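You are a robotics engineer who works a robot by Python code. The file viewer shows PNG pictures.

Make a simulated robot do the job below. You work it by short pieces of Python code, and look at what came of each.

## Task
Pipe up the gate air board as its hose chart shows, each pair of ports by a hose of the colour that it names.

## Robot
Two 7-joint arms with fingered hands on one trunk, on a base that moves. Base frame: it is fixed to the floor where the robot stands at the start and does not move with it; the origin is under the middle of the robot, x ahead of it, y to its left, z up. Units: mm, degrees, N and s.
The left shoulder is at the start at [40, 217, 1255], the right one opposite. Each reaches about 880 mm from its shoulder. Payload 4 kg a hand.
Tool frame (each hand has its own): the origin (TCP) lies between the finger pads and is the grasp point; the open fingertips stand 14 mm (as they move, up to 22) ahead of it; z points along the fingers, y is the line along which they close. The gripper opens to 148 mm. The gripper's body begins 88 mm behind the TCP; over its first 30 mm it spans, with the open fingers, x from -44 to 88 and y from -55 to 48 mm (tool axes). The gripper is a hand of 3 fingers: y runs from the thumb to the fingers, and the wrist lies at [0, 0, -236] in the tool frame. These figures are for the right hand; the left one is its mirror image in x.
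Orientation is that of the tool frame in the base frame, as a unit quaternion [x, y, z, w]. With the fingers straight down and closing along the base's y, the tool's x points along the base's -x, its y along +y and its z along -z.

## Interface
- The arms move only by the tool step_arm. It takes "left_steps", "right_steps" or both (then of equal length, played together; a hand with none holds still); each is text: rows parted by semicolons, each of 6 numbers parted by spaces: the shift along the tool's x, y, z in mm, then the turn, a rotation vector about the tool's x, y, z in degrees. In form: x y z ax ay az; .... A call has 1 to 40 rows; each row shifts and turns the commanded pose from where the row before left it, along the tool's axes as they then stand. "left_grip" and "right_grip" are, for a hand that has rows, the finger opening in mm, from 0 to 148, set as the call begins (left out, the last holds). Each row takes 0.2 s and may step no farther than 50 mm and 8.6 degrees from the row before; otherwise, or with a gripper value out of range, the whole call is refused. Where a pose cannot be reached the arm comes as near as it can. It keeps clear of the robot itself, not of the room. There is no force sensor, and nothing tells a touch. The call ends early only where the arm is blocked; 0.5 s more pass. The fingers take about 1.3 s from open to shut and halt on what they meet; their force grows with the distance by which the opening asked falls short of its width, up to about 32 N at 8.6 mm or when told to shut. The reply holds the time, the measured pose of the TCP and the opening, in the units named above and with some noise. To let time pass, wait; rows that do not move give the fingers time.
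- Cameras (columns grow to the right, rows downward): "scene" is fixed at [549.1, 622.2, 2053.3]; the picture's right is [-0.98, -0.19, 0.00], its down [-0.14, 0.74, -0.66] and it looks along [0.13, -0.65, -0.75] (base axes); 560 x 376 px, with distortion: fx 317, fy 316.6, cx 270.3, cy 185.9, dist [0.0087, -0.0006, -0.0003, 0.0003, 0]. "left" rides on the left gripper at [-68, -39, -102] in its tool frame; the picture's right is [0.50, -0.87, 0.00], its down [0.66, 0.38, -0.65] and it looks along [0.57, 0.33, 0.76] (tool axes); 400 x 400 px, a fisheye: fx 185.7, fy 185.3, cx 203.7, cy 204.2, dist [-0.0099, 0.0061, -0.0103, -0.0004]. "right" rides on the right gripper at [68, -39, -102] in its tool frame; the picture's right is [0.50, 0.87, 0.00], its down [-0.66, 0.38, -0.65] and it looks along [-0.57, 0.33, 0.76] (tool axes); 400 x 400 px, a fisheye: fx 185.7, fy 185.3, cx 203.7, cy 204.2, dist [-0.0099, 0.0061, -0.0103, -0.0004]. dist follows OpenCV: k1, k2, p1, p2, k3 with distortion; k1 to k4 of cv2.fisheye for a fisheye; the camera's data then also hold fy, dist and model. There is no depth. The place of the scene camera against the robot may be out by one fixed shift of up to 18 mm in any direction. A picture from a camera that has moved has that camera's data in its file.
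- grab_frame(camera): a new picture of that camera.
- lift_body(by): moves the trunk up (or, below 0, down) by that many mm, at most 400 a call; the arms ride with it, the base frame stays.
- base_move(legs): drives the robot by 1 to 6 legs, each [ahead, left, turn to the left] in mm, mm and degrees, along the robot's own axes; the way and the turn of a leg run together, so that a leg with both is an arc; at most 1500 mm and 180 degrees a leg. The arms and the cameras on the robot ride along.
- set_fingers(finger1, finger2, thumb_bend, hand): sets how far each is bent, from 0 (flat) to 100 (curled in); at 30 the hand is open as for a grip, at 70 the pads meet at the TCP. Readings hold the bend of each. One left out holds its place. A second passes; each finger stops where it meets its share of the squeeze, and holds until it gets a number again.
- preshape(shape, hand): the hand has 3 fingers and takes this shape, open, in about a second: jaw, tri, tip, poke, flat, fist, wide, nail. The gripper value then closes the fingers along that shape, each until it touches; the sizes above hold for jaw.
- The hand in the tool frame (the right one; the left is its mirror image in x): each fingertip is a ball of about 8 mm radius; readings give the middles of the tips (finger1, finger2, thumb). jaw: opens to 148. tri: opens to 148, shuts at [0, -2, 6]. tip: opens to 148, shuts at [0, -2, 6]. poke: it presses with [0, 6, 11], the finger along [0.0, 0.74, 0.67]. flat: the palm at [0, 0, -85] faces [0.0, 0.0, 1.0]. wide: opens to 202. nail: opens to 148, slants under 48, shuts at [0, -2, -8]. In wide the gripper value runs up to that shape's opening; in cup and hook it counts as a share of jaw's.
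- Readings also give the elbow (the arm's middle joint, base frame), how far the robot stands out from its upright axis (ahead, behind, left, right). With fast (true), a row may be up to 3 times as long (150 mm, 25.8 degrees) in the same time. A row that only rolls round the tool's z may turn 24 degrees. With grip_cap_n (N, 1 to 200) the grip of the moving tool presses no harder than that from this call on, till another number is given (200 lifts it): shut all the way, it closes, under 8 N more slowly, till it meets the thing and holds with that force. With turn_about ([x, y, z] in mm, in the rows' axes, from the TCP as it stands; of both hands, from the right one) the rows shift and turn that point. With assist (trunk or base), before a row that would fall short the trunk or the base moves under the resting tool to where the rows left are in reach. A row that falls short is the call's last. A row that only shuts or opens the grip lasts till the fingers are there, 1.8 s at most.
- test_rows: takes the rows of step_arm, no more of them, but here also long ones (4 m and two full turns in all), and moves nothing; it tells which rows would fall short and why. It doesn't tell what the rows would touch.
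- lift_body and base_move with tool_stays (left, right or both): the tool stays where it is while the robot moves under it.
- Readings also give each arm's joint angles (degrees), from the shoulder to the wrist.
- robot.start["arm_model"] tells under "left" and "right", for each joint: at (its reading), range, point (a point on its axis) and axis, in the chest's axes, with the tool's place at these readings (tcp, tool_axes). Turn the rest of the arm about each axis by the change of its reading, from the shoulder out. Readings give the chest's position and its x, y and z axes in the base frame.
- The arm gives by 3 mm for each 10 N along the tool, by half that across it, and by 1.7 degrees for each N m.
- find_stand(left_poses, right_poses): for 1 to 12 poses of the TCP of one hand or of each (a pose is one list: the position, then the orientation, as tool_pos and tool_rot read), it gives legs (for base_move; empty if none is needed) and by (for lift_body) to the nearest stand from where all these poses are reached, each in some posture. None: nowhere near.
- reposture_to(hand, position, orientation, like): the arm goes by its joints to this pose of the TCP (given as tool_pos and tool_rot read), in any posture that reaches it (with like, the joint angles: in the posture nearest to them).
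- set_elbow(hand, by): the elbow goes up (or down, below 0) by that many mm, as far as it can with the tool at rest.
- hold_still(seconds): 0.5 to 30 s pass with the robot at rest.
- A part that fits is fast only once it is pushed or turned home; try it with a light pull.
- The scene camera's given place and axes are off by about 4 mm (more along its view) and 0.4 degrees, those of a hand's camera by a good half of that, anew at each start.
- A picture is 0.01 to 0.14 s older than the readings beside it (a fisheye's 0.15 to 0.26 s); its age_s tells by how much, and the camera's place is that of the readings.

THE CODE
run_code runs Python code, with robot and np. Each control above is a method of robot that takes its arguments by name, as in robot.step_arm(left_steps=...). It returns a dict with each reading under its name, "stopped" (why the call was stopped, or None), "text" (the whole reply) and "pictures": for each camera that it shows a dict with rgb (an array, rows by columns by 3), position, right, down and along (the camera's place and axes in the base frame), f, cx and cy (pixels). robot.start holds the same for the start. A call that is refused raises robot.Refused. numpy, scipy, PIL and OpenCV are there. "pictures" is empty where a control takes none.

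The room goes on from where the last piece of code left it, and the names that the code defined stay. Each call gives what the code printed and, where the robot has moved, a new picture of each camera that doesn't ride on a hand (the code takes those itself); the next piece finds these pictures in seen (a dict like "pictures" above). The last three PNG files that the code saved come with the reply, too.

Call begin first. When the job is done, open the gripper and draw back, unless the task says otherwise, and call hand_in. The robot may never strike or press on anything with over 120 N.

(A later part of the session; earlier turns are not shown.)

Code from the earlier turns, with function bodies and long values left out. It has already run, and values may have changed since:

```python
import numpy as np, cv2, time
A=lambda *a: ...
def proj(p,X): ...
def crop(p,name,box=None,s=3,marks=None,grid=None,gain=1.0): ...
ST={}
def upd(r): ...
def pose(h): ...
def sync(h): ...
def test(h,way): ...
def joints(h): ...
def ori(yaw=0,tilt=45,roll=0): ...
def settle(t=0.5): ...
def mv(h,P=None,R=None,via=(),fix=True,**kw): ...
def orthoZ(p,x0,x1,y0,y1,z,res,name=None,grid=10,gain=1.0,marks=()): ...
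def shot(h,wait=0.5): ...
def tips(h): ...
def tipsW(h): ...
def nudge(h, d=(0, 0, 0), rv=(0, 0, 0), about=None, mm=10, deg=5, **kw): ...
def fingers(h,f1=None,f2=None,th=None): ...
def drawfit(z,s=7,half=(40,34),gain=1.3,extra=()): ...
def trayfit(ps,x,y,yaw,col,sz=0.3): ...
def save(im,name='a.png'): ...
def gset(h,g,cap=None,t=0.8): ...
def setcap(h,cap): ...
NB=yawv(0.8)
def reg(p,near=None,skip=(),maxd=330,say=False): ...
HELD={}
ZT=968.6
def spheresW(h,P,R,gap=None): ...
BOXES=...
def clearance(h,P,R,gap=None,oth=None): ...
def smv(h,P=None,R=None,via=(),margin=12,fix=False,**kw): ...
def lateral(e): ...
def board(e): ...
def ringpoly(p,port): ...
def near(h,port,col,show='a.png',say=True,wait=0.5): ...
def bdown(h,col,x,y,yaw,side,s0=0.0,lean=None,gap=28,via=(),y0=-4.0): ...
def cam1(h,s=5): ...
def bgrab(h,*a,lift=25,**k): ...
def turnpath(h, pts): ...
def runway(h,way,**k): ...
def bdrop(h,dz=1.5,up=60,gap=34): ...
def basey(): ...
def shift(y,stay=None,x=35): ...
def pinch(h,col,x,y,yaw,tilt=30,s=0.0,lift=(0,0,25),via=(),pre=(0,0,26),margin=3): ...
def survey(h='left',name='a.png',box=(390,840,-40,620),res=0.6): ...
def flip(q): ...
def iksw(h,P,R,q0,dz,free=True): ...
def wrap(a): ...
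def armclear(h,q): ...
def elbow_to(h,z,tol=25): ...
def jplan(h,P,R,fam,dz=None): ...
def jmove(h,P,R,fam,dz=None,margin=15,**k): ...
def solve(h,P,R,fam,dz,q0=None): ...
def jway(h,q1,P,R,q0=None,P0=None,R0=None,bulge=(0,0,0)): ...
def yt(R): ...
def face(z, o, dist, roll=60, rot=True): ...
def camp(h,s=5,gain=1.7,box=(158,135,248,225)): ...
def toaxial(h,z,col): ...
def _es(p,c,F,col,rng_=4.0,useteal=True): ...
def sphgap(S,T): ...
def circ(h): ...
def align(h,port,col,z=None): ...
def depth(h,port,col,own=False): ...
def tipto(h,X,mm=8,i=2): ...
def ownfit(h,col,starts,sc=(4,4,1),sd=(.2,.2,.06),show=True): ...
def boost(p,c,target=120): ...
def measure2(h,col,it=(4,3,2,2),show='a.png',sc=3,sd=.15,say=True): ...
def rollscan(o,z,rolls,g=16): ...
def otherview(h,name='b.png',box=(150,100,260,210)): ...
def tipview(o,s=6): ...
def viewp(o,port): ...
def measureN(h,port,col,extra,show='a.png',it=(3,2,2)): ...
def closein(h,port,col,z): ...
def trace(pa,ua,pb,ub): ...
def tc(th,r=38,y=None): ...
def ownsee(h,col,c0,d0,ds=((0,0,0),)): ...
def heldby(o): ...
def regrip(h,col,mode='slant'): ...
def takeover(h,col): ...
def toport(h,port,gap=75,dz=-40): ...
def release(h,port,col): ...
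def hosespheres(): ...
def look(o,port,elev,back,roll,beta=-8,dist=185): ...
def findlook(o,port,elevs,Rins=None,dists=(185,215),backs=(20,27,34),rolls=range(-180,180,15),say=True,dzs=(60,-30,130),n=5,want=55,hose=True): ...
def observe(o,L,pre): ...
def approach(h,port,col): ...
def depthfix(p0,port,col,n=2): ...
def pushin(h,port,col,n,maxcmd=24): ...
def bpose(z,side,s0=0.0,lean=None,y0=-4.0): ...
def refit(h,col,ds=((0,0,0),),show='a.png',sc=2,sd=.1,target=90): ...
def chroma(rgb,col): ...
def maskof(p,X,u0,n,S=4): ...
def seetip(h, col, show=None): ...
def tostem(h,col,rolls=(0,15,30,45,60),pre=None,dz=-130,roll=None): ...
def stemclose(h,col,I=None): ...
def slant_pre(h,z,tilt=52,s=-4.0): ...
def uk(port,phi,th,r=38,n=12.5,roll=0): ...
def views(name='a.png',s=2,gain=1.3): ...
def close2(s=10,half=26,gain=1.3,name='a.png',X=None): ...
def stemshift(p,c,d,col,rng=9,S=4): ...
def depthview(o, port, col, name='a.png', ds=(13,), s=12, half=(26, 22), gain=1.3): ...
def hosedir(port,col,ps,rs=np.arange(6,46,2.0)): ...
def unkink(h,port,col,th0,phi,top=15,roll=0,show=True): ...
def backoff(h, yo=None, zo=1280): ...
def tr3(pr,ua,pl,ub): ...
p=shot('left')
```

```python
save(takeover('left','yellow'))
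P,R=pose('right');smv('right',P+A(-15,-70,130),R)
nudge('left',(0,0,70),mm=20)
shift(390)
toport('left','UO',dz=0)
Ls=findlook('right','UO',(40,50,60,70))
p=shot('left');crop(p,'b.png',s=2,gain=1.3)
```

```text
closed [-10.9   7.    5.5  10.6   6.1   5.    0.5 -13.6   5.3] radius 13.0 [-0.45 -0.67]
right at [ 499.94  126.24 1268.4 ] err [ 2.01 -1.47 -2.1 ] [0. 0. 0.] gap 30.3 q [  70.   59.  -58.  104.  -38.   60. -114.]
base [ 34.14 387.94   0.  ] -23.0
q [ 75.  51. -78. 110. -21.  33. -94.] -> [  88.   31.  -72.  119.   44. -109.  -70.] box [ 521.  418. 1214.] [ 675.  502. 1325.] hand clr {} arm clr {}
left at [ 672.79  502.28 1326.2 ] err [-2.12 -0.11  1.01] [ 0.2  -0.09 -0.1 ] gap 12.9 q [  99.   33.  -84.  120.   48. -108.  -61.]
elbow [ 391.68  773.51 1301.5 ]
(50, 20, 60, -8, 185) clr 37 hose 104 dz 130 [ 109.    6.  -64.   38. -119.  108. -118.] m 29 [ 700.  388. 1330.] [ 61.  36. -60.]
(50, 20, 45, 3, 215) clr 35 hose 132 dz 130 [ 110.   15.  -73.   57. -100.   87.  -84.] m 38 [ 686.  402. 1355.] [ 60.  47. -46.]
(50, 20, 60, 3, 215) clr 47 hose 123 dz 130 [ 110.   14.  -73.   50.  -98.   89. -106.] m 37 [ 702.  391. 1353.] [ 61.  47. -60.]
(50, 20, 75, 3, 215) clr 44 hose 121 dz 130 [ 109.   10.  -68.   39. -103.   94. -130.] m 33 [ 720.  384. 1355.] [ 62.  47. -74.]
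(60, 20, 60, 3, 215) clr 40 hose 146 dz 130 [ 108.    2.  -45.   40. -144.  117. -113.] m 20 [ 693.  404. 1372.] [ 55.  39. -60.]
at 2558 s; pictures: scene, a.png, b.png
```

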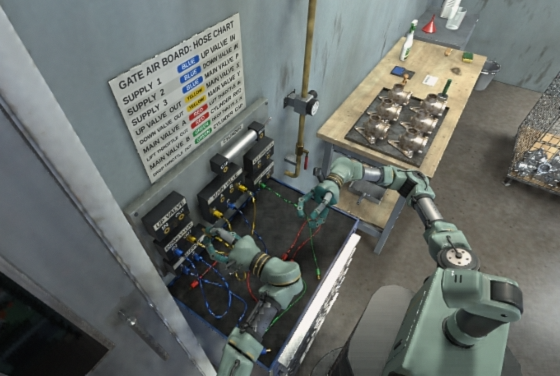

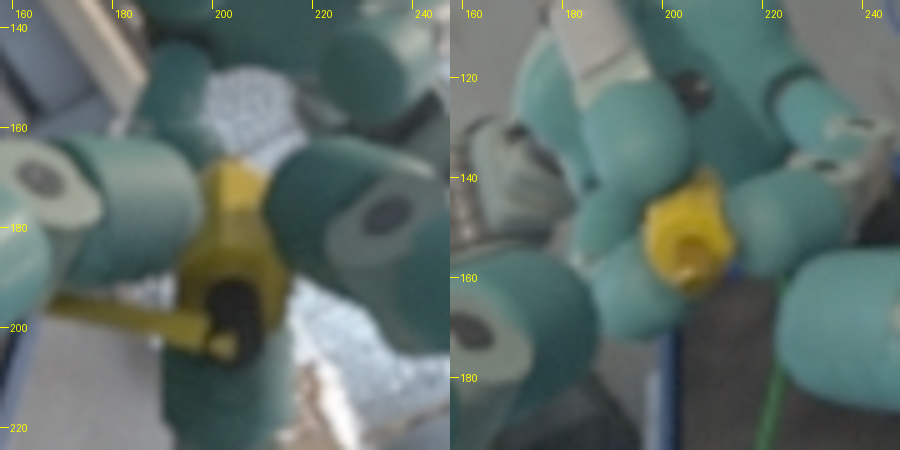

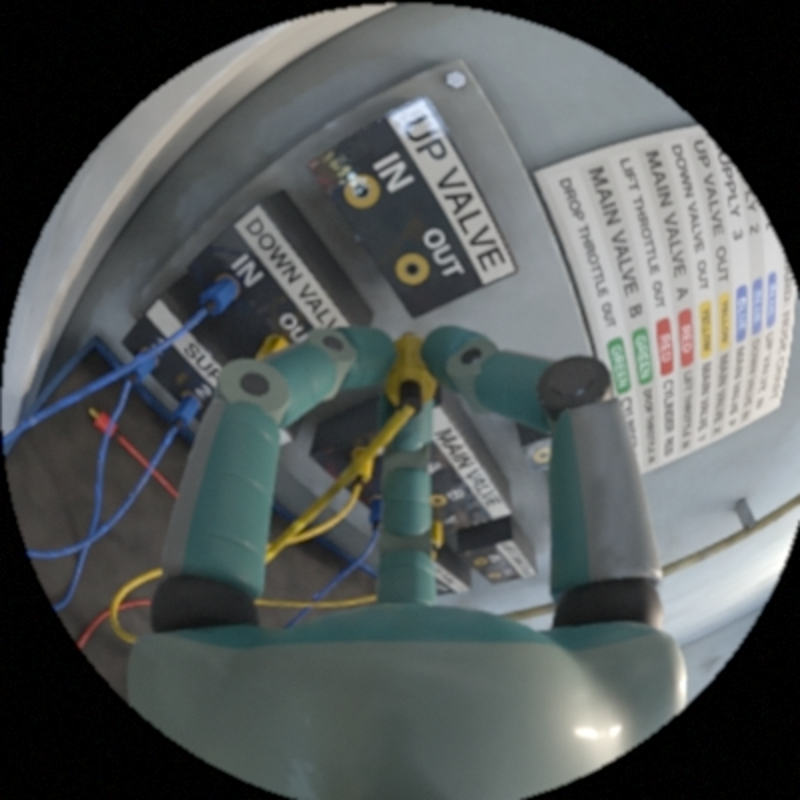

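```python
gset('right',19,t=0.5)
observe('right',Ls[1],A(600,350,1375))
z=approach('left','UO','yellow')
n=closein('left','UO','yellow',z)
```

```text
q [  71.   59.  -58.  104.  -38.   61. -113.] -> [ 111.   30.  -69.   83. -101.   90.  -71.] box [ 511.  274. 1285.] [ 600.  350. 1375.] hand clr {} arm clr {}
right at [ 599.61  350.13 1374.6 ] err [-0.39  0.13 -0.4 ] [ 0.04 -0.22 -0.11] gap 19.5 q [121.  32. -86.  84. -85.  78. -70.]
elbow [ 351.78    1.03 1420.7 ]
right at [ 686.1   402.62 1352.4 ] err [-0.34  0.64 -2.41] [-0.14  0.19  0.01] gap 19.5 q [116.  17. -87.  58. -84.  78. -83.]
left at [ 716.82  502.95 1325.  ] err [-0.09 -0.02 -0.19] [-0.04 -0.02  0.02] gap 12.4 q [ 99.  31. -85. 110.  42. -97. -67.]
tip-port [-32.56  -2.38  -0.9 ] d [ 1.   -0.02 -0.07] [(34, 3), (20, 24)] rms 0.46 ring 72 72 held tip [ 1.8  -0.61 33.26] [0.04 0.03 1.  ] px [204.7  168.45]
tip-port [-32.3   -0.94   0.02] d [ 1.    0.02 -0.01] [(30, 4), (20, 23)] rms 0.51 ring 72 72 held tip [ 1.81 -0.24 33.42] [0.03 0.04 1.  ] px [204.32 168.55]
near [-11.15   1.67  -0.77] own [-9.62  0.69 -1.46] ringn 42 72 [(16, 21)] miss [0.5, 0.3] tcp [-44.25   0.78  -2.39]
near [-8.83  0.3   0.03] own [-6.69 -0.83 -0.68] ringn 39 59 [(15, 19)] miss [0.3, 0.2] tcp [-40.56   0.47  -1.99]
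near [-8.73  0.44  0.02] own [-6.64 -0.72 -0.73] ringn 39 59 [(16, 19)] miss [0.4, 0.3] tcp [-40.5    0.6   -1.99]
near [-1.2  -0.56 -0.1 ] own [ 0.7  -1.83 -1.02] ringn 33 43 [(13, 2)] miss [0.7, 0.5] tcp [-32.48  -0.73  -1.79]
near [-2.67 -0.89  0.3 ] own [-1.34 -2.   -0.6 ] ringn 36 55 [(15, 4)] miss [0.9, 0.6] tcp [-34.87  -1.51  -0.69]
near [-3.   -0.86  0.75] own [-1.83 -1.83 -0.03] ringn 35 55 [(14, 5)] miss [0.7, 0.5] tcp [-35.53  -0.16  -0.79]
near [-2.97  1.18 -0.55] own [-1.7   0.03 -1.52] ringn 34 56 [(14, 6)] miss [1.0, 0.7] tcp [-34.69   0.95  -2.29]
near [-2.17 -0.4   0.03] own [-1.06 -1.39 -0.79] ringn 34 54 [(14, 4)] miss [0.8, 0.6] tcp [-34.84  -1.06  -1.89]
at 2576 s; pictures: scene, c.png, a.png
```

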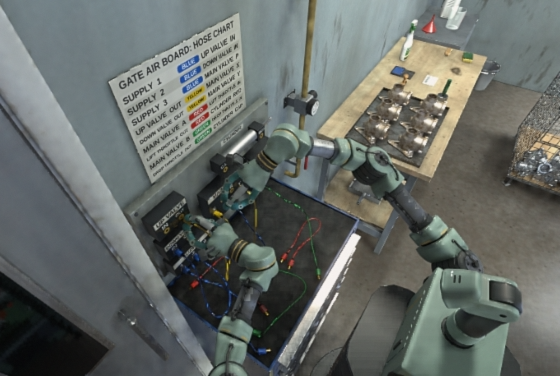

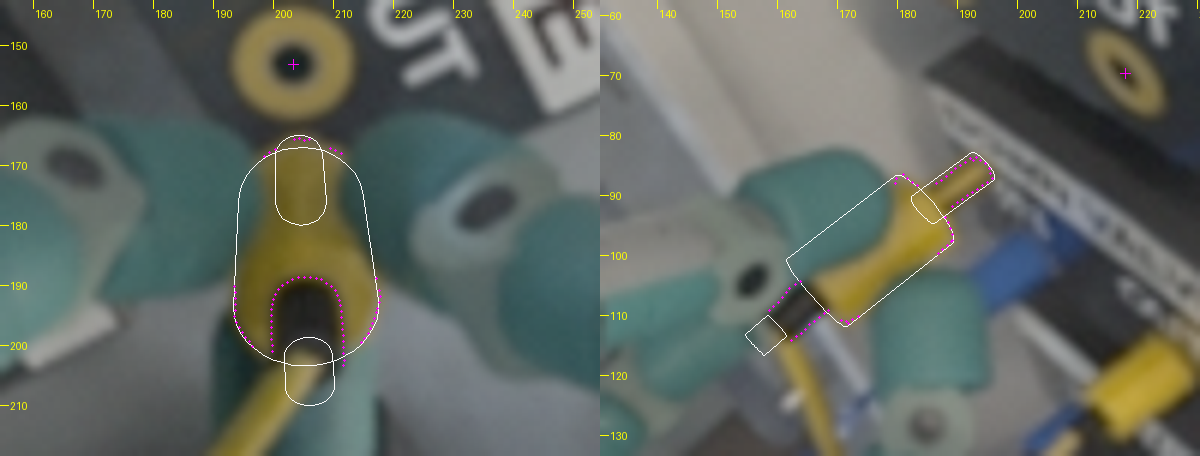

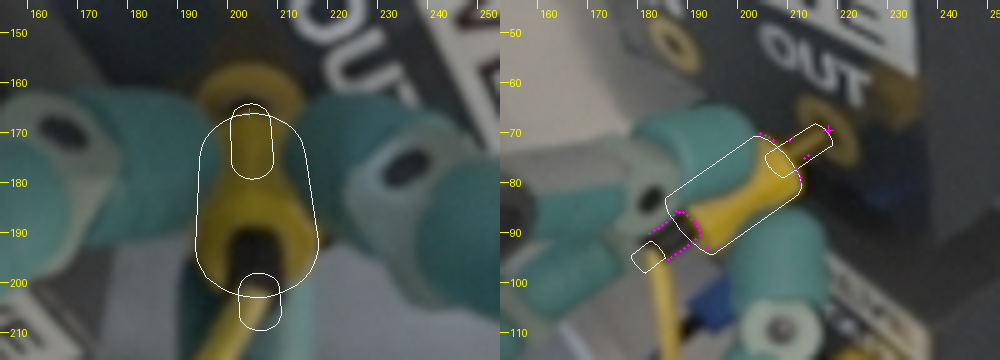

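```python
src='''
def pushin(h,port,col,n,maxcmd=24):
    cmd=n['e'][0];I=[]
    def step(d):
        nonlocal cmd
        nudge(h,NB*d,mm=2);cmd+=d;n=near(h,port,col,show=None,say=False);print('  cmd %.1f seen'%cmd,n['e'],'own %.1f'%n['e0'][0]);return n
    n=step(3.6-cmd)
    if n['e'][0]<1.3:
        nudge(h,-NB*7,mm=3);save(n['im']);raise Exception('blocked at the face')
    n=step(3.0);setcap(h,32);gset(h,0,cap=32,t=0.5)
    while cmd<maxcmd:
        n=step(3.0 if cmd<14 else 2.0)
        if n['e'][0]>11.0 and cmd>19 and (n['e0'][0]>13.5 or cmd>21): break
        if n['e'][0]<3.5: nudge(h,-NB*(cmd-n['e'][0]),mm=3);save(n['im']);raise Exception('jammed early')
    I.append(n['im']);deep=n['e'][0]
    if deep<=11.0:
        nudge(h,-NB*(cmd-deep),mm=3);save(n['im']);raise Exception('not home')
    top=cmd;own=n['e0'][0]
    nudge(h,NB*(12.5-cmd),mm=2);cmd=12.5;n=step(-1.8);I.append(n['im']);ok=n['e'][0]>min(deep,13)-1.5 or n['e0'][0]>own-1.8
    step(max(top,20.6)+0.7-cmd);nudge(h,NB*(13.5-cmd),mm=2);save(np.vstack(I));print('HELD THE PULL' if ok else 'MOVED UNDER PULL');return ok
'''
open('lib14.py','a').write(src);exec(src)
ok=pushin('left','UO','yellow',n)
if ok:
    release('left','UO','yellow')
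    d1,i1=depthview('right','UO','yellow',None);d2,i2=depthview('right','DNO','yellow',None)
    save(np.hstack([i1,i2]),'b.png')
    fingers('left',52,52,50)
    pr,pl=views('c.png')
    b=hosedir('UO','yellow',[reg(pr),reg(pl)])
```

```text
cmd 3.6 seen [ 1.89 -0.07  0.7 ] own 3.5
  cmd 6.6 seen [ 3.66 -0.12  0.88] own 6.0
  cmd 9.6 seen [ 6.42 -0.28  0.09] own 8.8
  cmd 12.6 seen [10.81 -2.75 -1.79] own 10.9
  cmd 15.6 seen [13.54 -2.65 -1.3 ] own 12.0
  cmd 17.6 seen [14.75 -1.01 -1.08] own 15.9
  cmd 19.6 seen [15.42 -1.17 -1.25] own 16.5
  cmd 10.7 seen [15.09 -1.08 -2.2 ] own 14.9
  cmd 21.3 seen [15.24 -1.08 -1.53] own 16.1
HELD THE PULL
seated UO depth/lateral [12.34  1.55  1.3 ] [1.   0.05 0.01] [(51, 0), (56, 6)] rms 0.65 single view 13.5
UO depth [13.65 -0.07 -0.14] n 60 regs 3
DNO depth [14.22  0.25  0.1 ] n 30 regs 3
left bend [52.0, 52.0, 51.0] tips [[-35.9, 21.1, 6.1], [35.0, 20.5, 5.9], [-0.3, -43.8, 5.7]]
hose leaves UO at -62 deg, side -24 score 1.20
at 2601 s; pictures: scene, a.png, b.png, c.png
```

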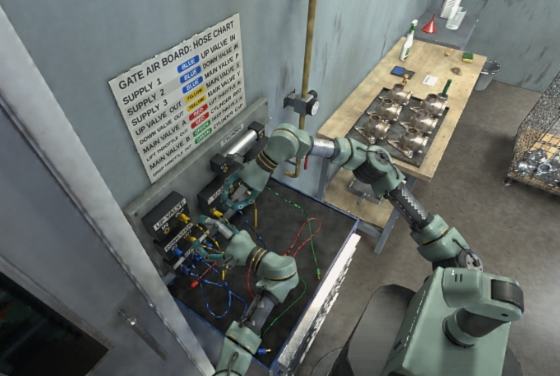

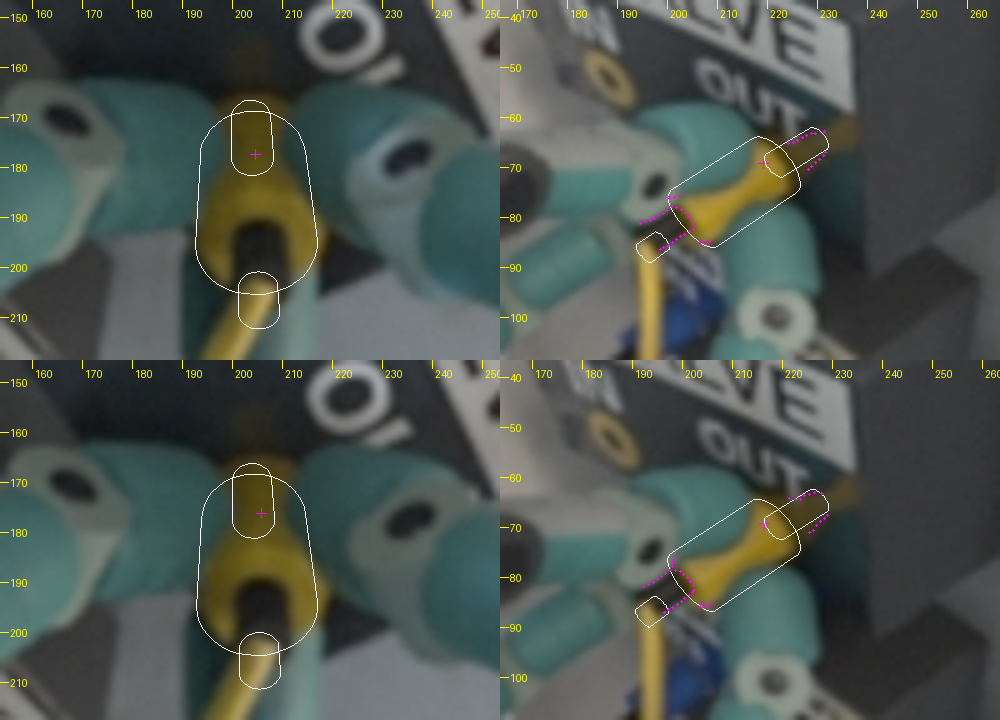

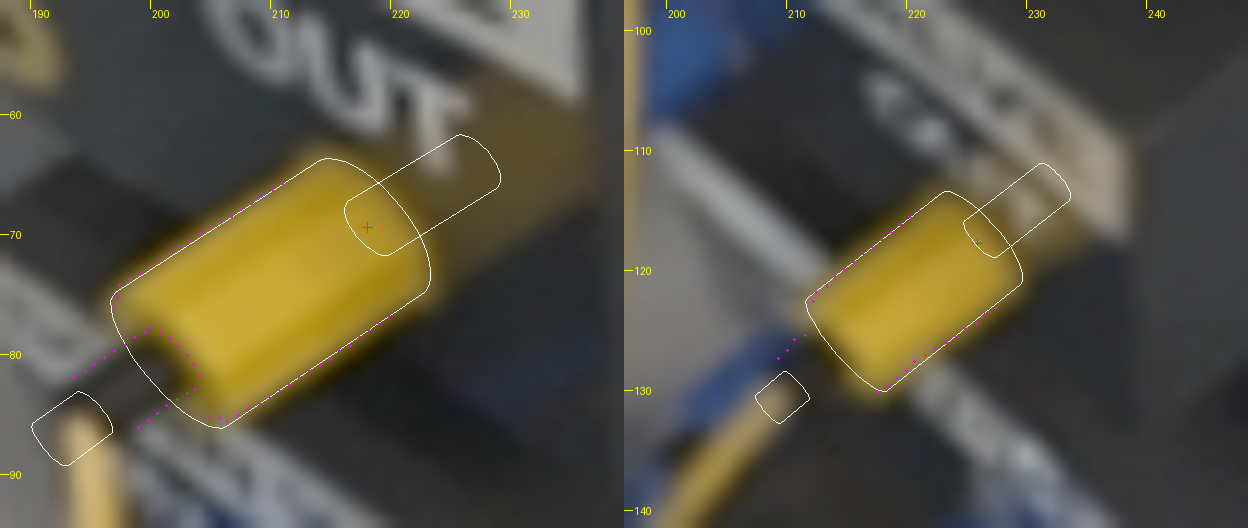

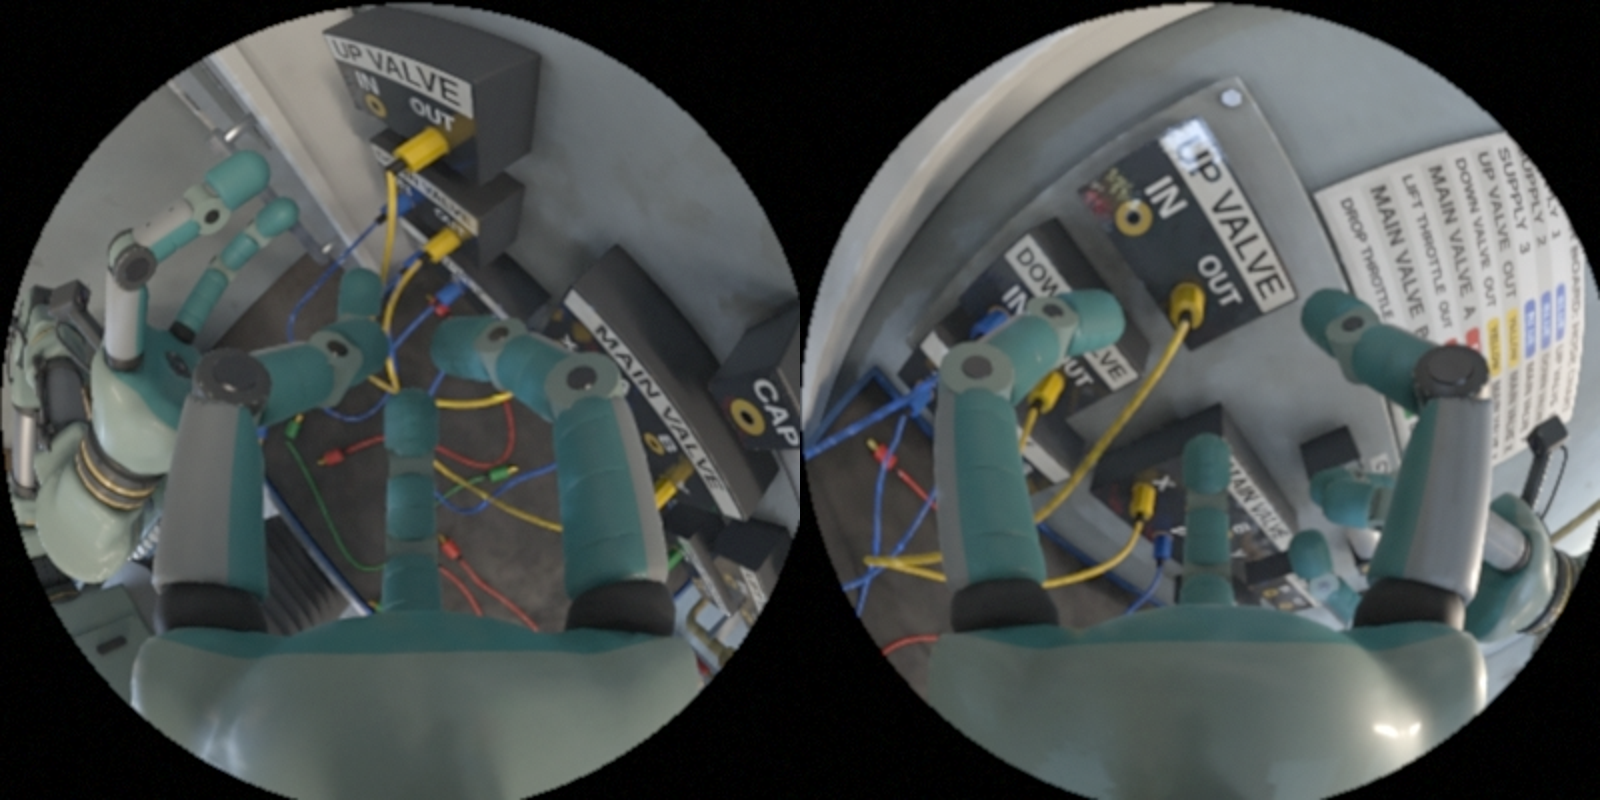

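```python
unkink('left','UO','yellow',-62,-24,roll=-10)
d1,i1=depthview('right','UO','yellow',None)
```

```text
left bend [60.0, 60.0, 37.0] tips [[-23.4, 13.6, 6.1], [22.7, 14.0, 5.9], [-0.6, -74.4, 5.4]]
{}
left at [ 738.57  486.84 1294.1 ] err [ 0.22 -0.94  1.2 ] [ 0.26 -0.05  0.21] gap 76.3 q [ 92.  28. -84. 106.  35. -94. -58.]
left bend [70.0, 69.0, 37.0] tips [[-7.8, 3.8, 6.8], [8.2, 3.9, 6.2], [0.0, -75.1, 6.0]]
left at [ 702.87  504.24 1326.3 ] err [-1.23  0.99 -0.82] [-0.4   0.24 -0.27] gap 64.4
left at [ 717.23  498.45 1299.3 ] err [-0.2  -1.53 -0.45] [-0.35  0.01 -0.26] gap 64.4
left bend [57.0, 57.0, 37.0] tips [[-26.8, 15.6, 6.4], [26.8, 16.4, 6.8], [0.0, -75.1, 6.0]]
UO depth [13.65 -0.01 -0.08] n 62 regs 3
at 2619 s; pictures: scene, b.png, a.png
```

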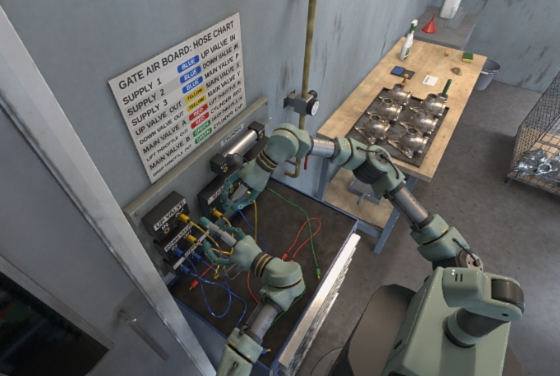

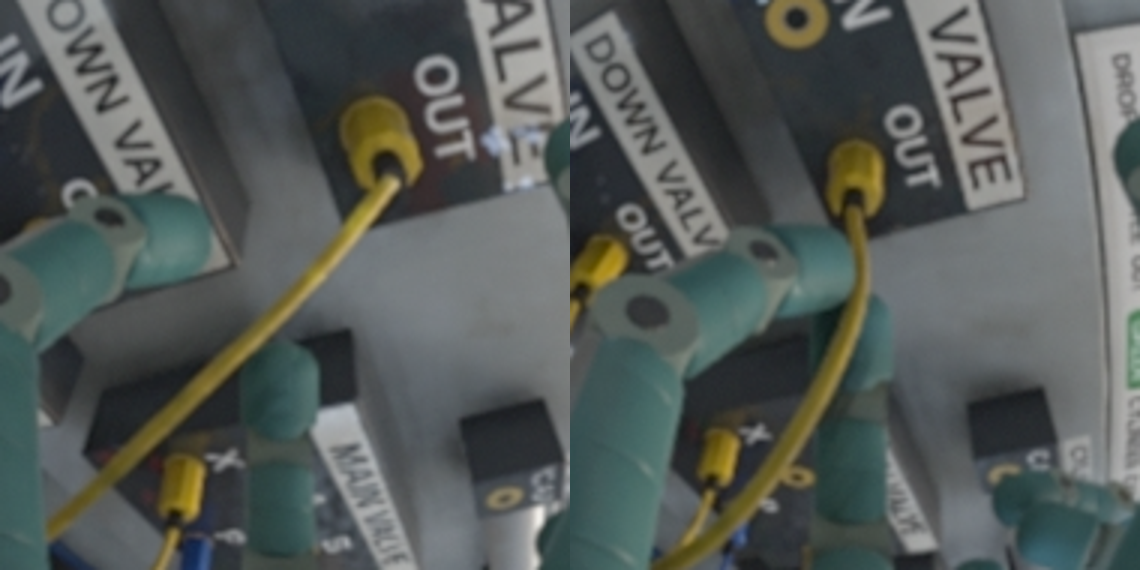

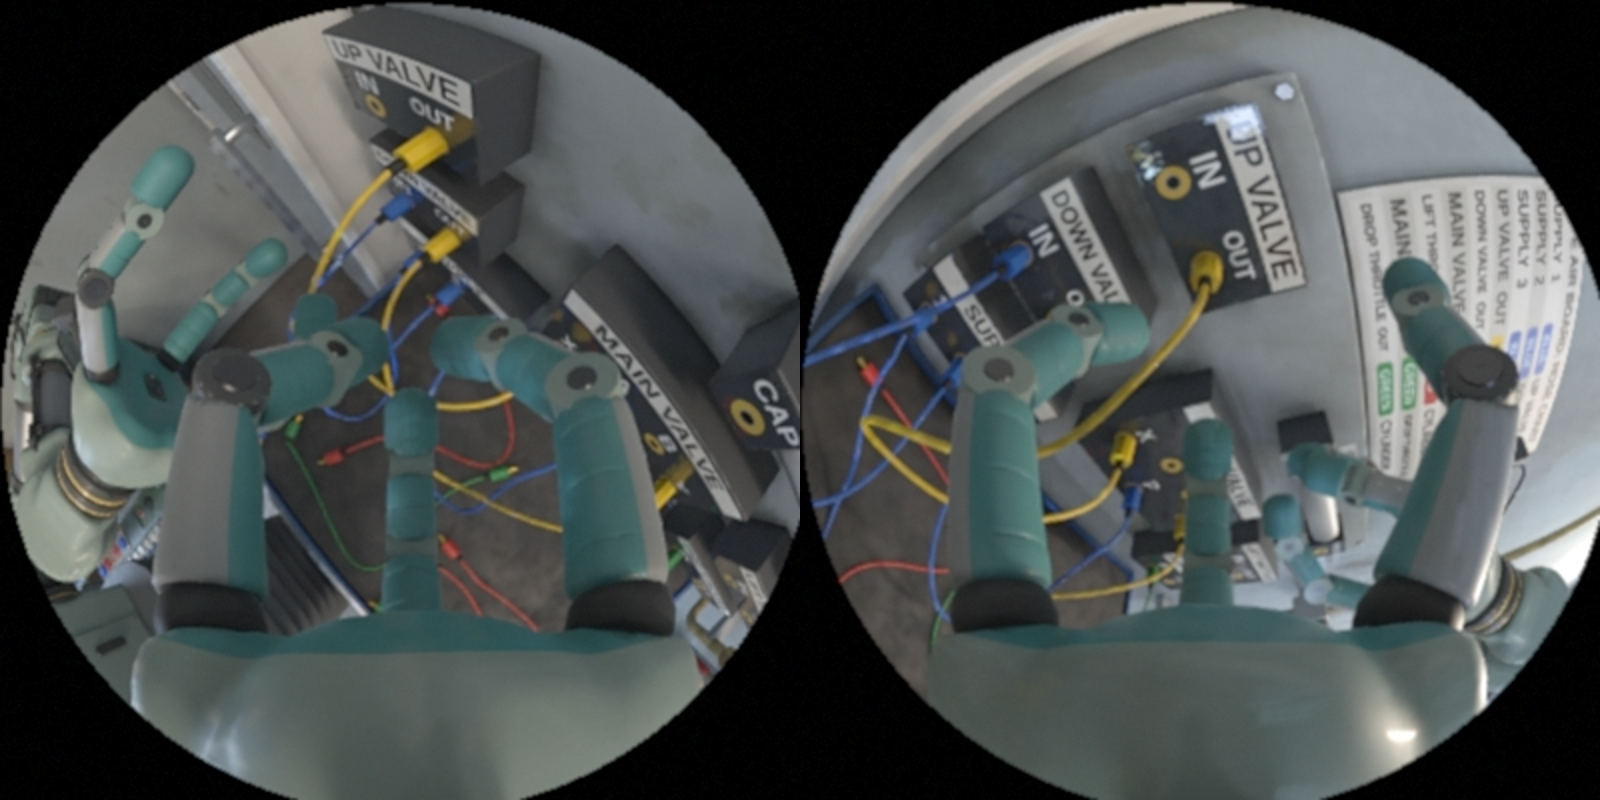

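```python
backoff('left',zo=1340)
shift(500)
gset('left',100,t=0.6)
smv('left',A(480,640,1130),ori(-90,30))
pl=shot('left');pr=shot('right')
orthoZ(pl,400,600,480,660,ZT,0.25,'a.png',grid=20,gain=1.3)
crop(pl,'b.png',s=2,gain=1.3)
```

```text
right at [ 539.48  235.93 1375.5 ] err [-0.52 -1.92  2.1 ] [0.1  0.04 0.03] gap 19.5 q [123.  50. -84.  97. -83.  84. -75.]
Traceback (most recent call last):
  File "code296", line 1, in <module>
    backoff('left',zo=1340)
    ~~~~~~~^^^^^^^^^^^^^^^^
Exception: no solution None -99
at 2625 s; pictures: scene
```

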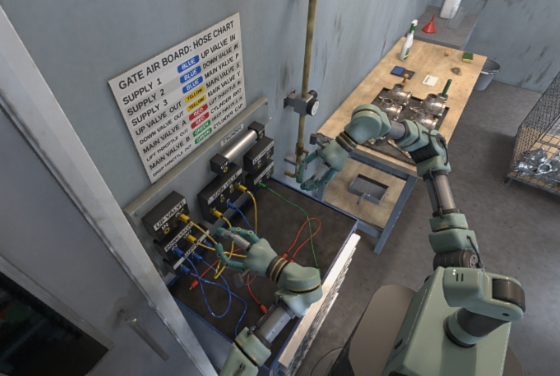

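```python
jmove('left',A(490,580,1290),ori(-65,35),1,80)
shift(500)
gset('left',100,t=0.6)
smv('left',A(470,640,1130),ori(-90,30))
pl=shot('left');pr=shot('right')
orthoZ(pl,400,600,480,660,ZT,0.25,'a.png',grid=20,gain=1.3)
crop(pl,'b.png',s=2,gain=1.3)
```

```text
q [  98.   32.  -76.  129.   60. -123.  -47.] -> [108.  56. -69. 107. -96. 103. -37.] box [ 490.  505. 1290.] [ 617.  580. 1352.] hand clr {} arm clr {}
left at [ 488.34  580.18 1289.2 ] err [-1.66  0.18 -0.8 ] [-0.15 -0.06  0.22] gap 39.4 q [ 160.   46. -146.  108.  -46.   62.  -52.]
elbow [ 190.1   850.99 1499.6 ]
base [ 35.06 497.54   0.  ] -23.1
left at [ 470.97  638.46 1129.4 ] err [ 0.97 -1.54 -0.6 ] [0.05 0.01 0.12] gap 97.5 q [ 128.   47. -127.  115.  -64.   58.  -59.]
at 2637 s; pictures: scene, a.png, b.png
```

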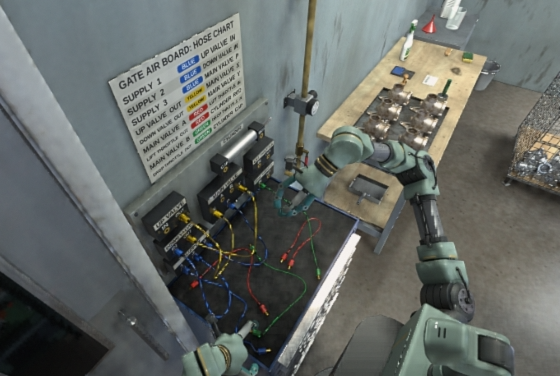

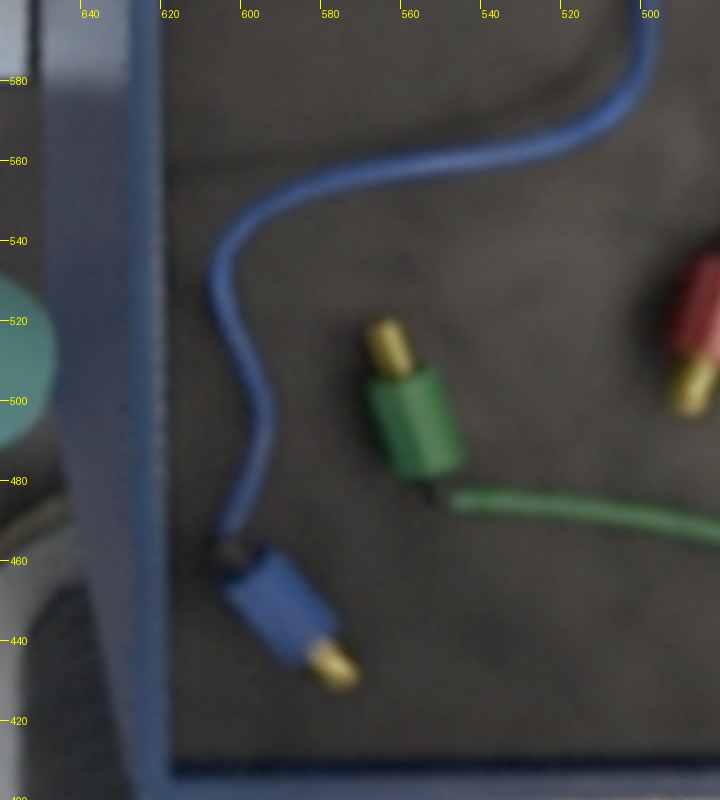

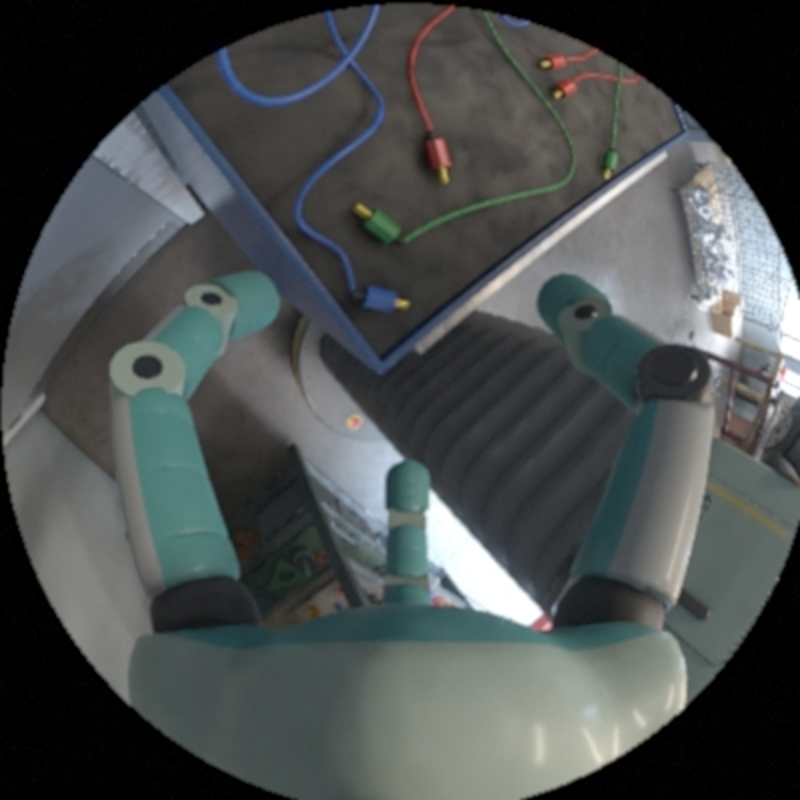

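```python
OPT['nohose']=True
zt=trayfit([pl],448,589,-132,'blue');save(drawfit(zt))
BOXES['rimL']=((395,616,0),(840,630,972.6))
for t in(30,35,40,45):
  for b in(0,-8,8):
    OPT['sbias']=b;P,R=slant_pre('left',zt,t,-2);c=clearance('left',P,R,21);q,m,E=solve('left',P,R,1,-30,joints('left'))
    print(t,b,{k:round(float(v),1) for k,v in c.items() if v<25 and k!='tray'},q.round(),round(m),E.round())
OPT['sbias']=0
```

```text
plug [449.51 590.56 968.59] yaw -138.1 [(38, 13)] rms 0.36
30 0 {'rimF': 19.0, 'rimL': -6.0} [  85.   35.  -96.   99.  -92.   89. -107.] 45 [ 389.  902. 1225.]
30 -8 {'rimF': 17.3, 'rimL': -6.0} [  85.   33.  -96.   96.  -93.   95. -116.] 48 [ 397.  888. 1225.]
30 8 {'rimF': 21.1, 'rimL': -6.0} [ 85.  38. -96. 102. -91.  84. -97.] 42 [ 381.  915. 1225.]
35 0 {'rimF': 21.0, 'rimL': -7.3} [  85.   35.  -98.   95.  -85.   89. -112.] 49 [ 389.  902. 1225.]
35 -8 {'rimF': 19.4, 'rimL': -7.3} [  85.   32.  -98.   92.  -87.   95. -122.] 49 [ 398.  886. 1225.]
35 8 {'rimF': 21.6, 'rimL': -7.3} [  85.   38.  -98.   99.  -84.   82. -102.] 45 [ 379.  918. 1225.]
40 0 {'rimF': 23.1, 'rimL': -8.6} [  86.   35. -101.   91.  -79.   89. -118.] 46 [ 389.  901. 1225.]
40 -8 {'rimF': 21.7, 'rimL': -8.6} [  86.   32. -101.   87.  -81.   96. -128.] 44 [ 400.  883. 1225.]
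40 8 {'rimF': 21.6, 'rimL': -8.6} [  85.   38. -101.   95.  -77.   81. -108.] 46 [ 378.  919. 1225.]
45 0 {'rimF': 23.9, 'rimL': -10.0} [  86.   34. -104.   87.  -72.   89. -124.] 43 [ 391.  898. 1225.]
45 -8 {'rimF': 23.9, 'rimL': -10.0} [  86.   31. -104.   83.  -75.   97. -134.] 38 [ 402.  877. 1225.]
45 8 {'rimF': 21.6, 'rimL': -10.0} [  86.   38. -104.   92.  -70.   81. -115.] 43 [ 379.  918. 1225.]
at 2637 s; pictures: a.png
```

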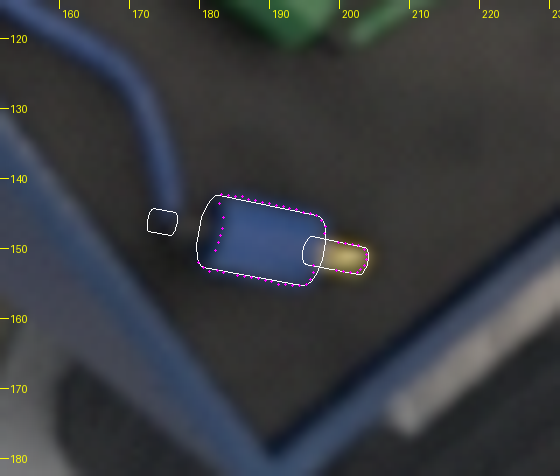

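```python
upd(robot.preshape(shape='poke',hand='left'));sync('left')
print(tips('left'),ST['left_bend'])
for t in(15,25,35):
    R=ori(-60,t);print(t,(R.apply(tips('left'))-R.apply(tips('left')[2])).round())
pl=shot('left');crop(pl,'b.png',s=2,gain=1.3)
import dis
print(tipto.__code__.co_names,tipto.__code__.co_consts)
```

```text
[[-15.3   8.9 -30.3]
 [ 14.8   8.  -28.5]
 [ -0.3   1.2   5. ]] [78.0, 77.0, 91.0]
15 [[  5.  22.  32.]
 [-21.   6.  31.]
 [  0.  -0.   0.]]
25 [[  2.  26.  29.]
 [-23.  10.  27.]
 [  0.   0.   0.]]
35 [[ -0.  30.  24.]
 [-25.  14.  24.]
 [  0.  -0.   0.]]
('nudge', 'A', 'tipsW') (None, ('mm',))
at 2639 s; pictures: scene, b.png
```

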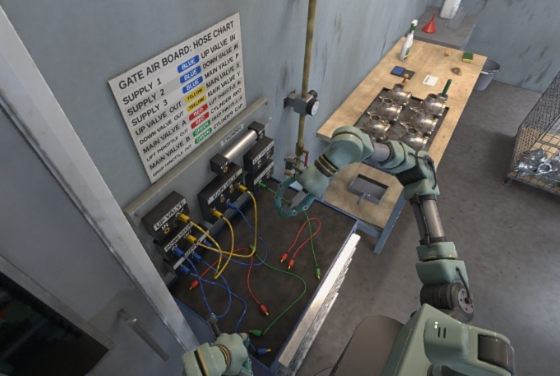

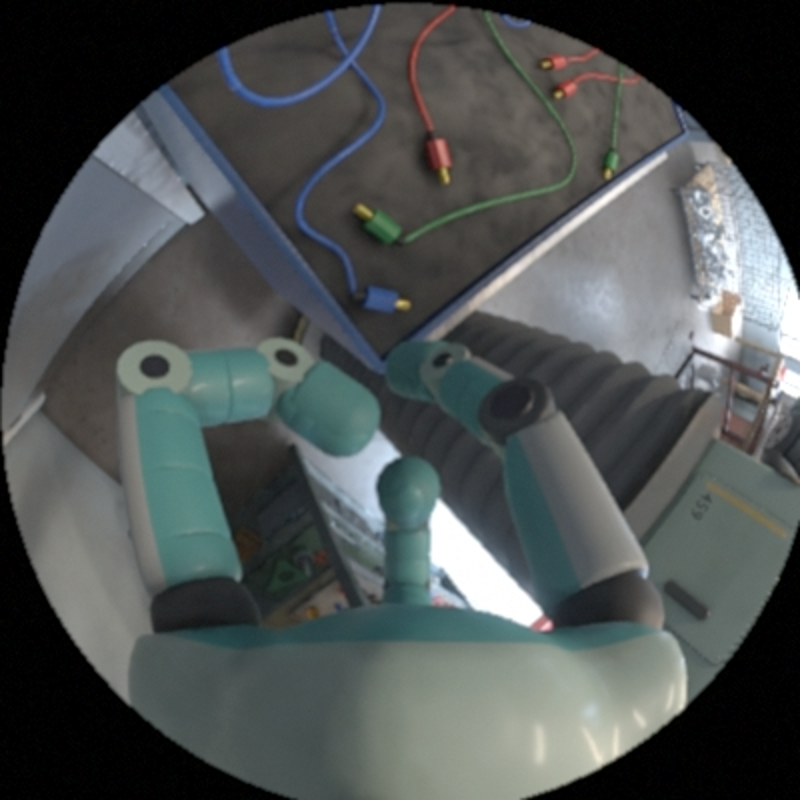

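```python
R=ori(-128,10);S=A(435,602.5,970.5);tp=tips('left')[2]
elbow_to('left',1280)
sync('left');print(test('left',[(S+A(0,0,45)-R.apply(tp),R)]).split('\n')[0])
mv('left',S+A(0,0,45)-R.apply(tp),R,fix=False)
tipto('left',S+A(0,0,22));settle();tipto('left',S+A(0,0,22))
p=shot('left');I=[np.array(crop(p,None,(140,110,270,240),s=4,gain=1.3,marks=proj(p,[S,zt['c']])))]
tipto('left',S+A(0,0,6),mm=5);settle();tipto('left',S,mm=3);settle();print(tipsW('left')[2])
p=shot('left');I.append(np.array(crop(p,None,(140,110,270,240),s=4,gain=1.3)))
tipto('left',A(449.5,582,970.5),mm=3);settle();print(tipsW('left')[2])
p=shot('left');I.append(np.array(crop(p,None,(140,110,270,240),s=4,gain=1.3)));save(np.hstack(I),'b.png')
nudge('left',(-4,4,0),mm=3);nudge('left',(0,0,70),mm=15)
upd(robot.preshape(shape='jaw',hand='left'));sync('left');gset('left',100,t=0.5)
pl=shot('left');orthoZ(pl,400,600,480,660,ZT,0.25,'a.png',grid=20,gain=1.3)
```

```text
every row is in reach
left at [ 433.14  603.44 1021.4 ] err [-2.6   0.97 -0.01] [-0.12 -0.05 -0.11] gap 0.0 q [  96.   36.  -97.  118. -108.   92.  -75.]
[433.36 601.47 970.88]
[451.59 579.39 970.48]
at 2658 s; pictures: scene, b.png, a.png
```

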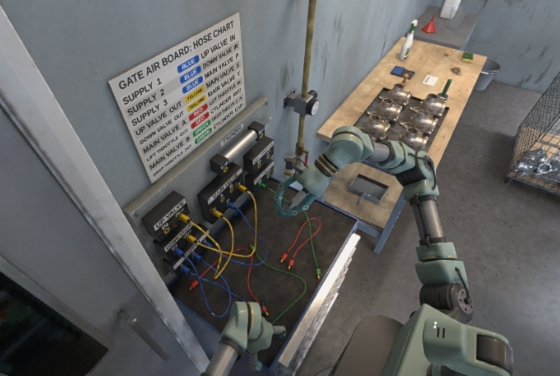

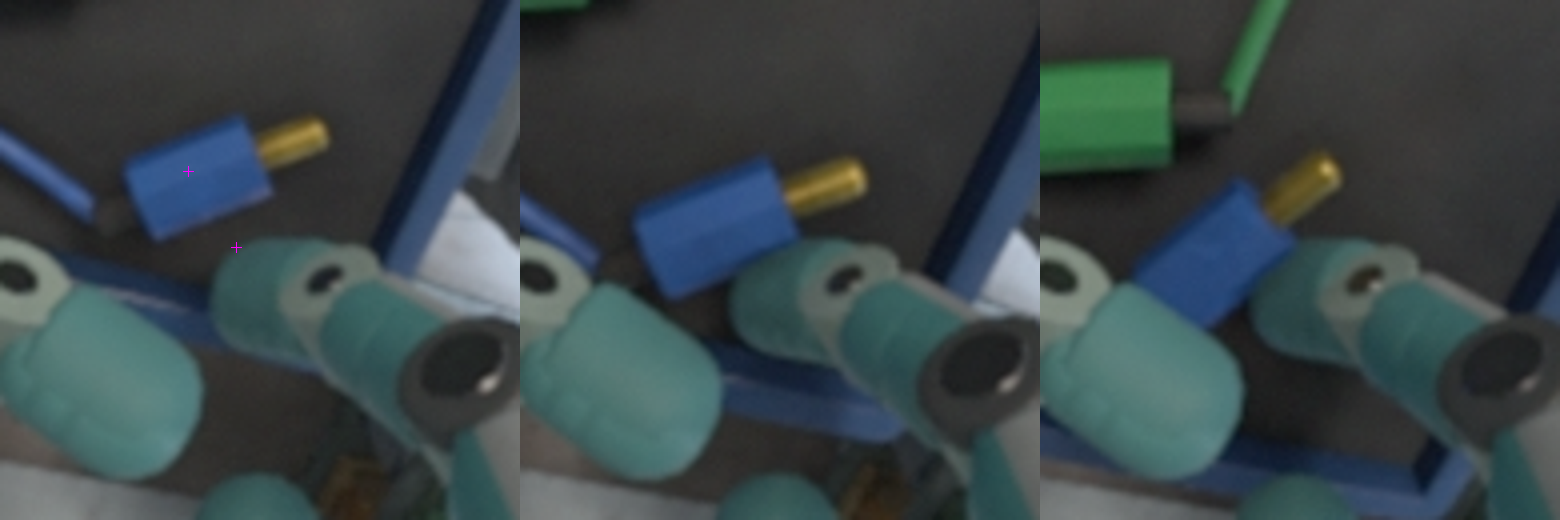

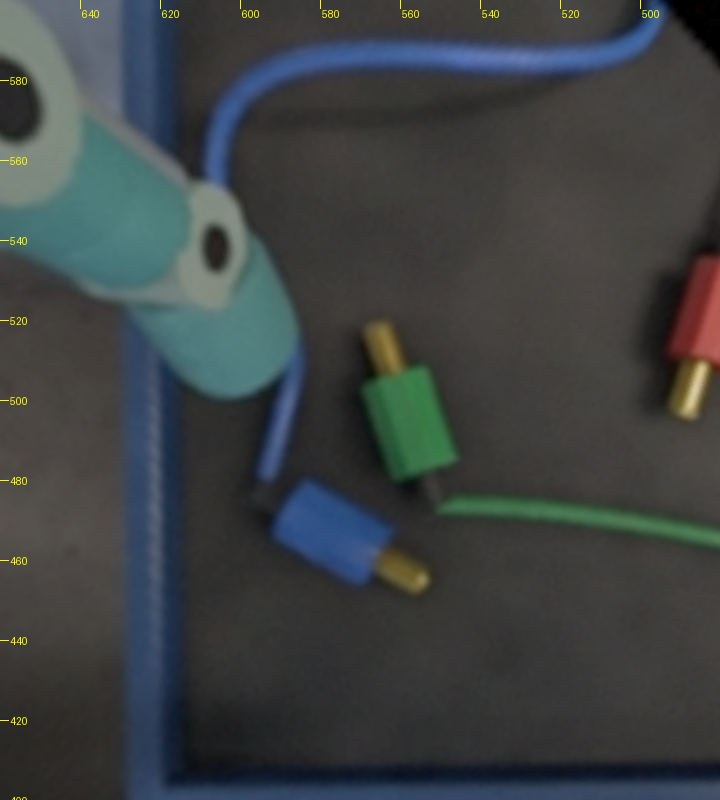

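```python
zt=trayfit([pl],467,577,-118,'blue');zg=trayfit([pl],494,558,18,'green');save(np.hstack([drawfit(zt,5),drawfit(zg,5)]))
G=np.array([np.r_[zg['c']+s*zg['d'],r] for s,r in((-8,8.4),(0,8.4),(8,8.4),(18,3.7),(24,3.7),(-18,4))])
for t in(35,40,45):
  for b in(0,8,15):
    OPT['sbias']=b;P,R=slant_pre('left',zt,t,-4);c=clearance('left',P,R,21);q,m,E=solve('left',P,R,1,-30,joints('left'))
    print(t,b,{k:round(float(v),1) for k,v in c.items() if v<25 and k!='tray'},'green %.1f'%sphgap(spheresW('left',P,R,21),G),q.round(),round(m))
OPT['sbias']=0
```

```text
plug [466.76 576.08 968.74] yaw -119.7 [(55, 28)] rms 0.27
plug [494.07 557.39 968.7 ] yaw 18.6 [(59, 28)] rms 0.29
35 0 {'rimL': -0.6} green -0.2 [ 85.  39. -97.  99. -84.  76. -90.] 45
35 8 {'rimL': 1.8} green 2.0 [ 85.  41. -97. 104. -86.  70. -79.] 40
35 15 {'rimL': 4.4} green 4.2 [ 85.  43. -97. 108. -88.  65. -68.] 36
40 0 {'rimL': -1.4} green -0.2 [  85.   39. -100.   97.  -76.   74.  -96.] 47
40 8 {'rimL': 1.0} green 2.0 [  85.   42. -100.  102.  -77.   66.  -85.] 42
40 15 {'rimL': 3.6} green 4.2 [  85.   45. -100.  106.  -80.   60.  -74.] 38
45 0 {'rimL': -2.0} green -0.2 [  86.   40. -103.   94.  -68.   72. -103.] 44
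45 8 {'rimL': 0.4} green 2.0 [  85.   43. -103.   99.  -68.   64.  -92.] 44
45 15 {'rimL': 1.7} green 4.2 [  85.   46. -103.  104.  -70.   57.  -81.] 40
at 2658 s; pictures: a.png
```

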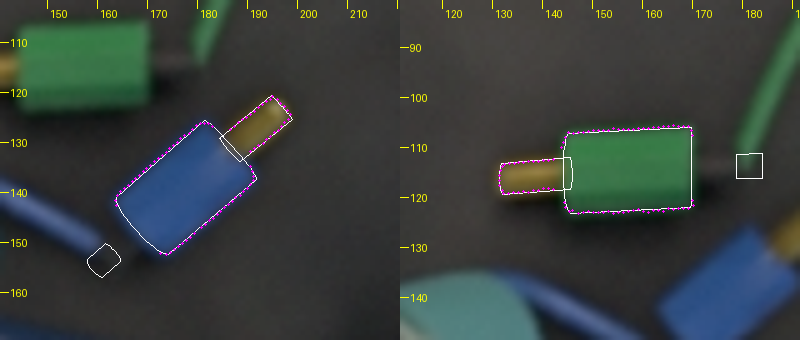

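```python
OPT['sbias']=9;OPT['nohose']=True
gset('left',44,cap=12,t=0.5)
P,R=slant_pre('left',zt,41,-3)
smv('left',P+A(0,0,65),R)
elbow_to('left',1230)
z=pinch('left','blue',466.8,576.1,-119.7,tilt=41,s=-3,lift=(0,-3,25))
OPT['sbias']=0
```

```text
left at [ 468.25  579.04 1043.1 ] err [ 0.61  1.97 -0.85] [-0.01 -0.05  0.28] gap 43.1 q [ 81.  44. -82. 105. -86.  80. -79.]
left at [ 467.94  575.2  1005.2 ] err [ 0.27 -1.89  0.25] [ 0.11  0.43 -0.47] gap 43.1 q [ 77.  43. -83. 103. -87.  78. -81.]
plug [466.09 576.06 966.88] yaw -119.2 [(50, 26)] rms 0.54
down [-0.07 -0.03 -0.1 ] [-15.8   7.2   5.3  16.3   7.3   4.3   0.1 -18.4   5.8]
closed [-14.3   5.6   6.6  13.1   5.9   5.7   0.4 -11.9   5.7] [66.0, 66.0, 68.0]
held [-13.4   5.3   4.9  13.3   3.8   4.6  -0.2 -15.1   5.4] [-0.66  5.21  8.63] [ 0.15 -0.73  0.66]
at 2683 s; pictures: scene, a.png
```

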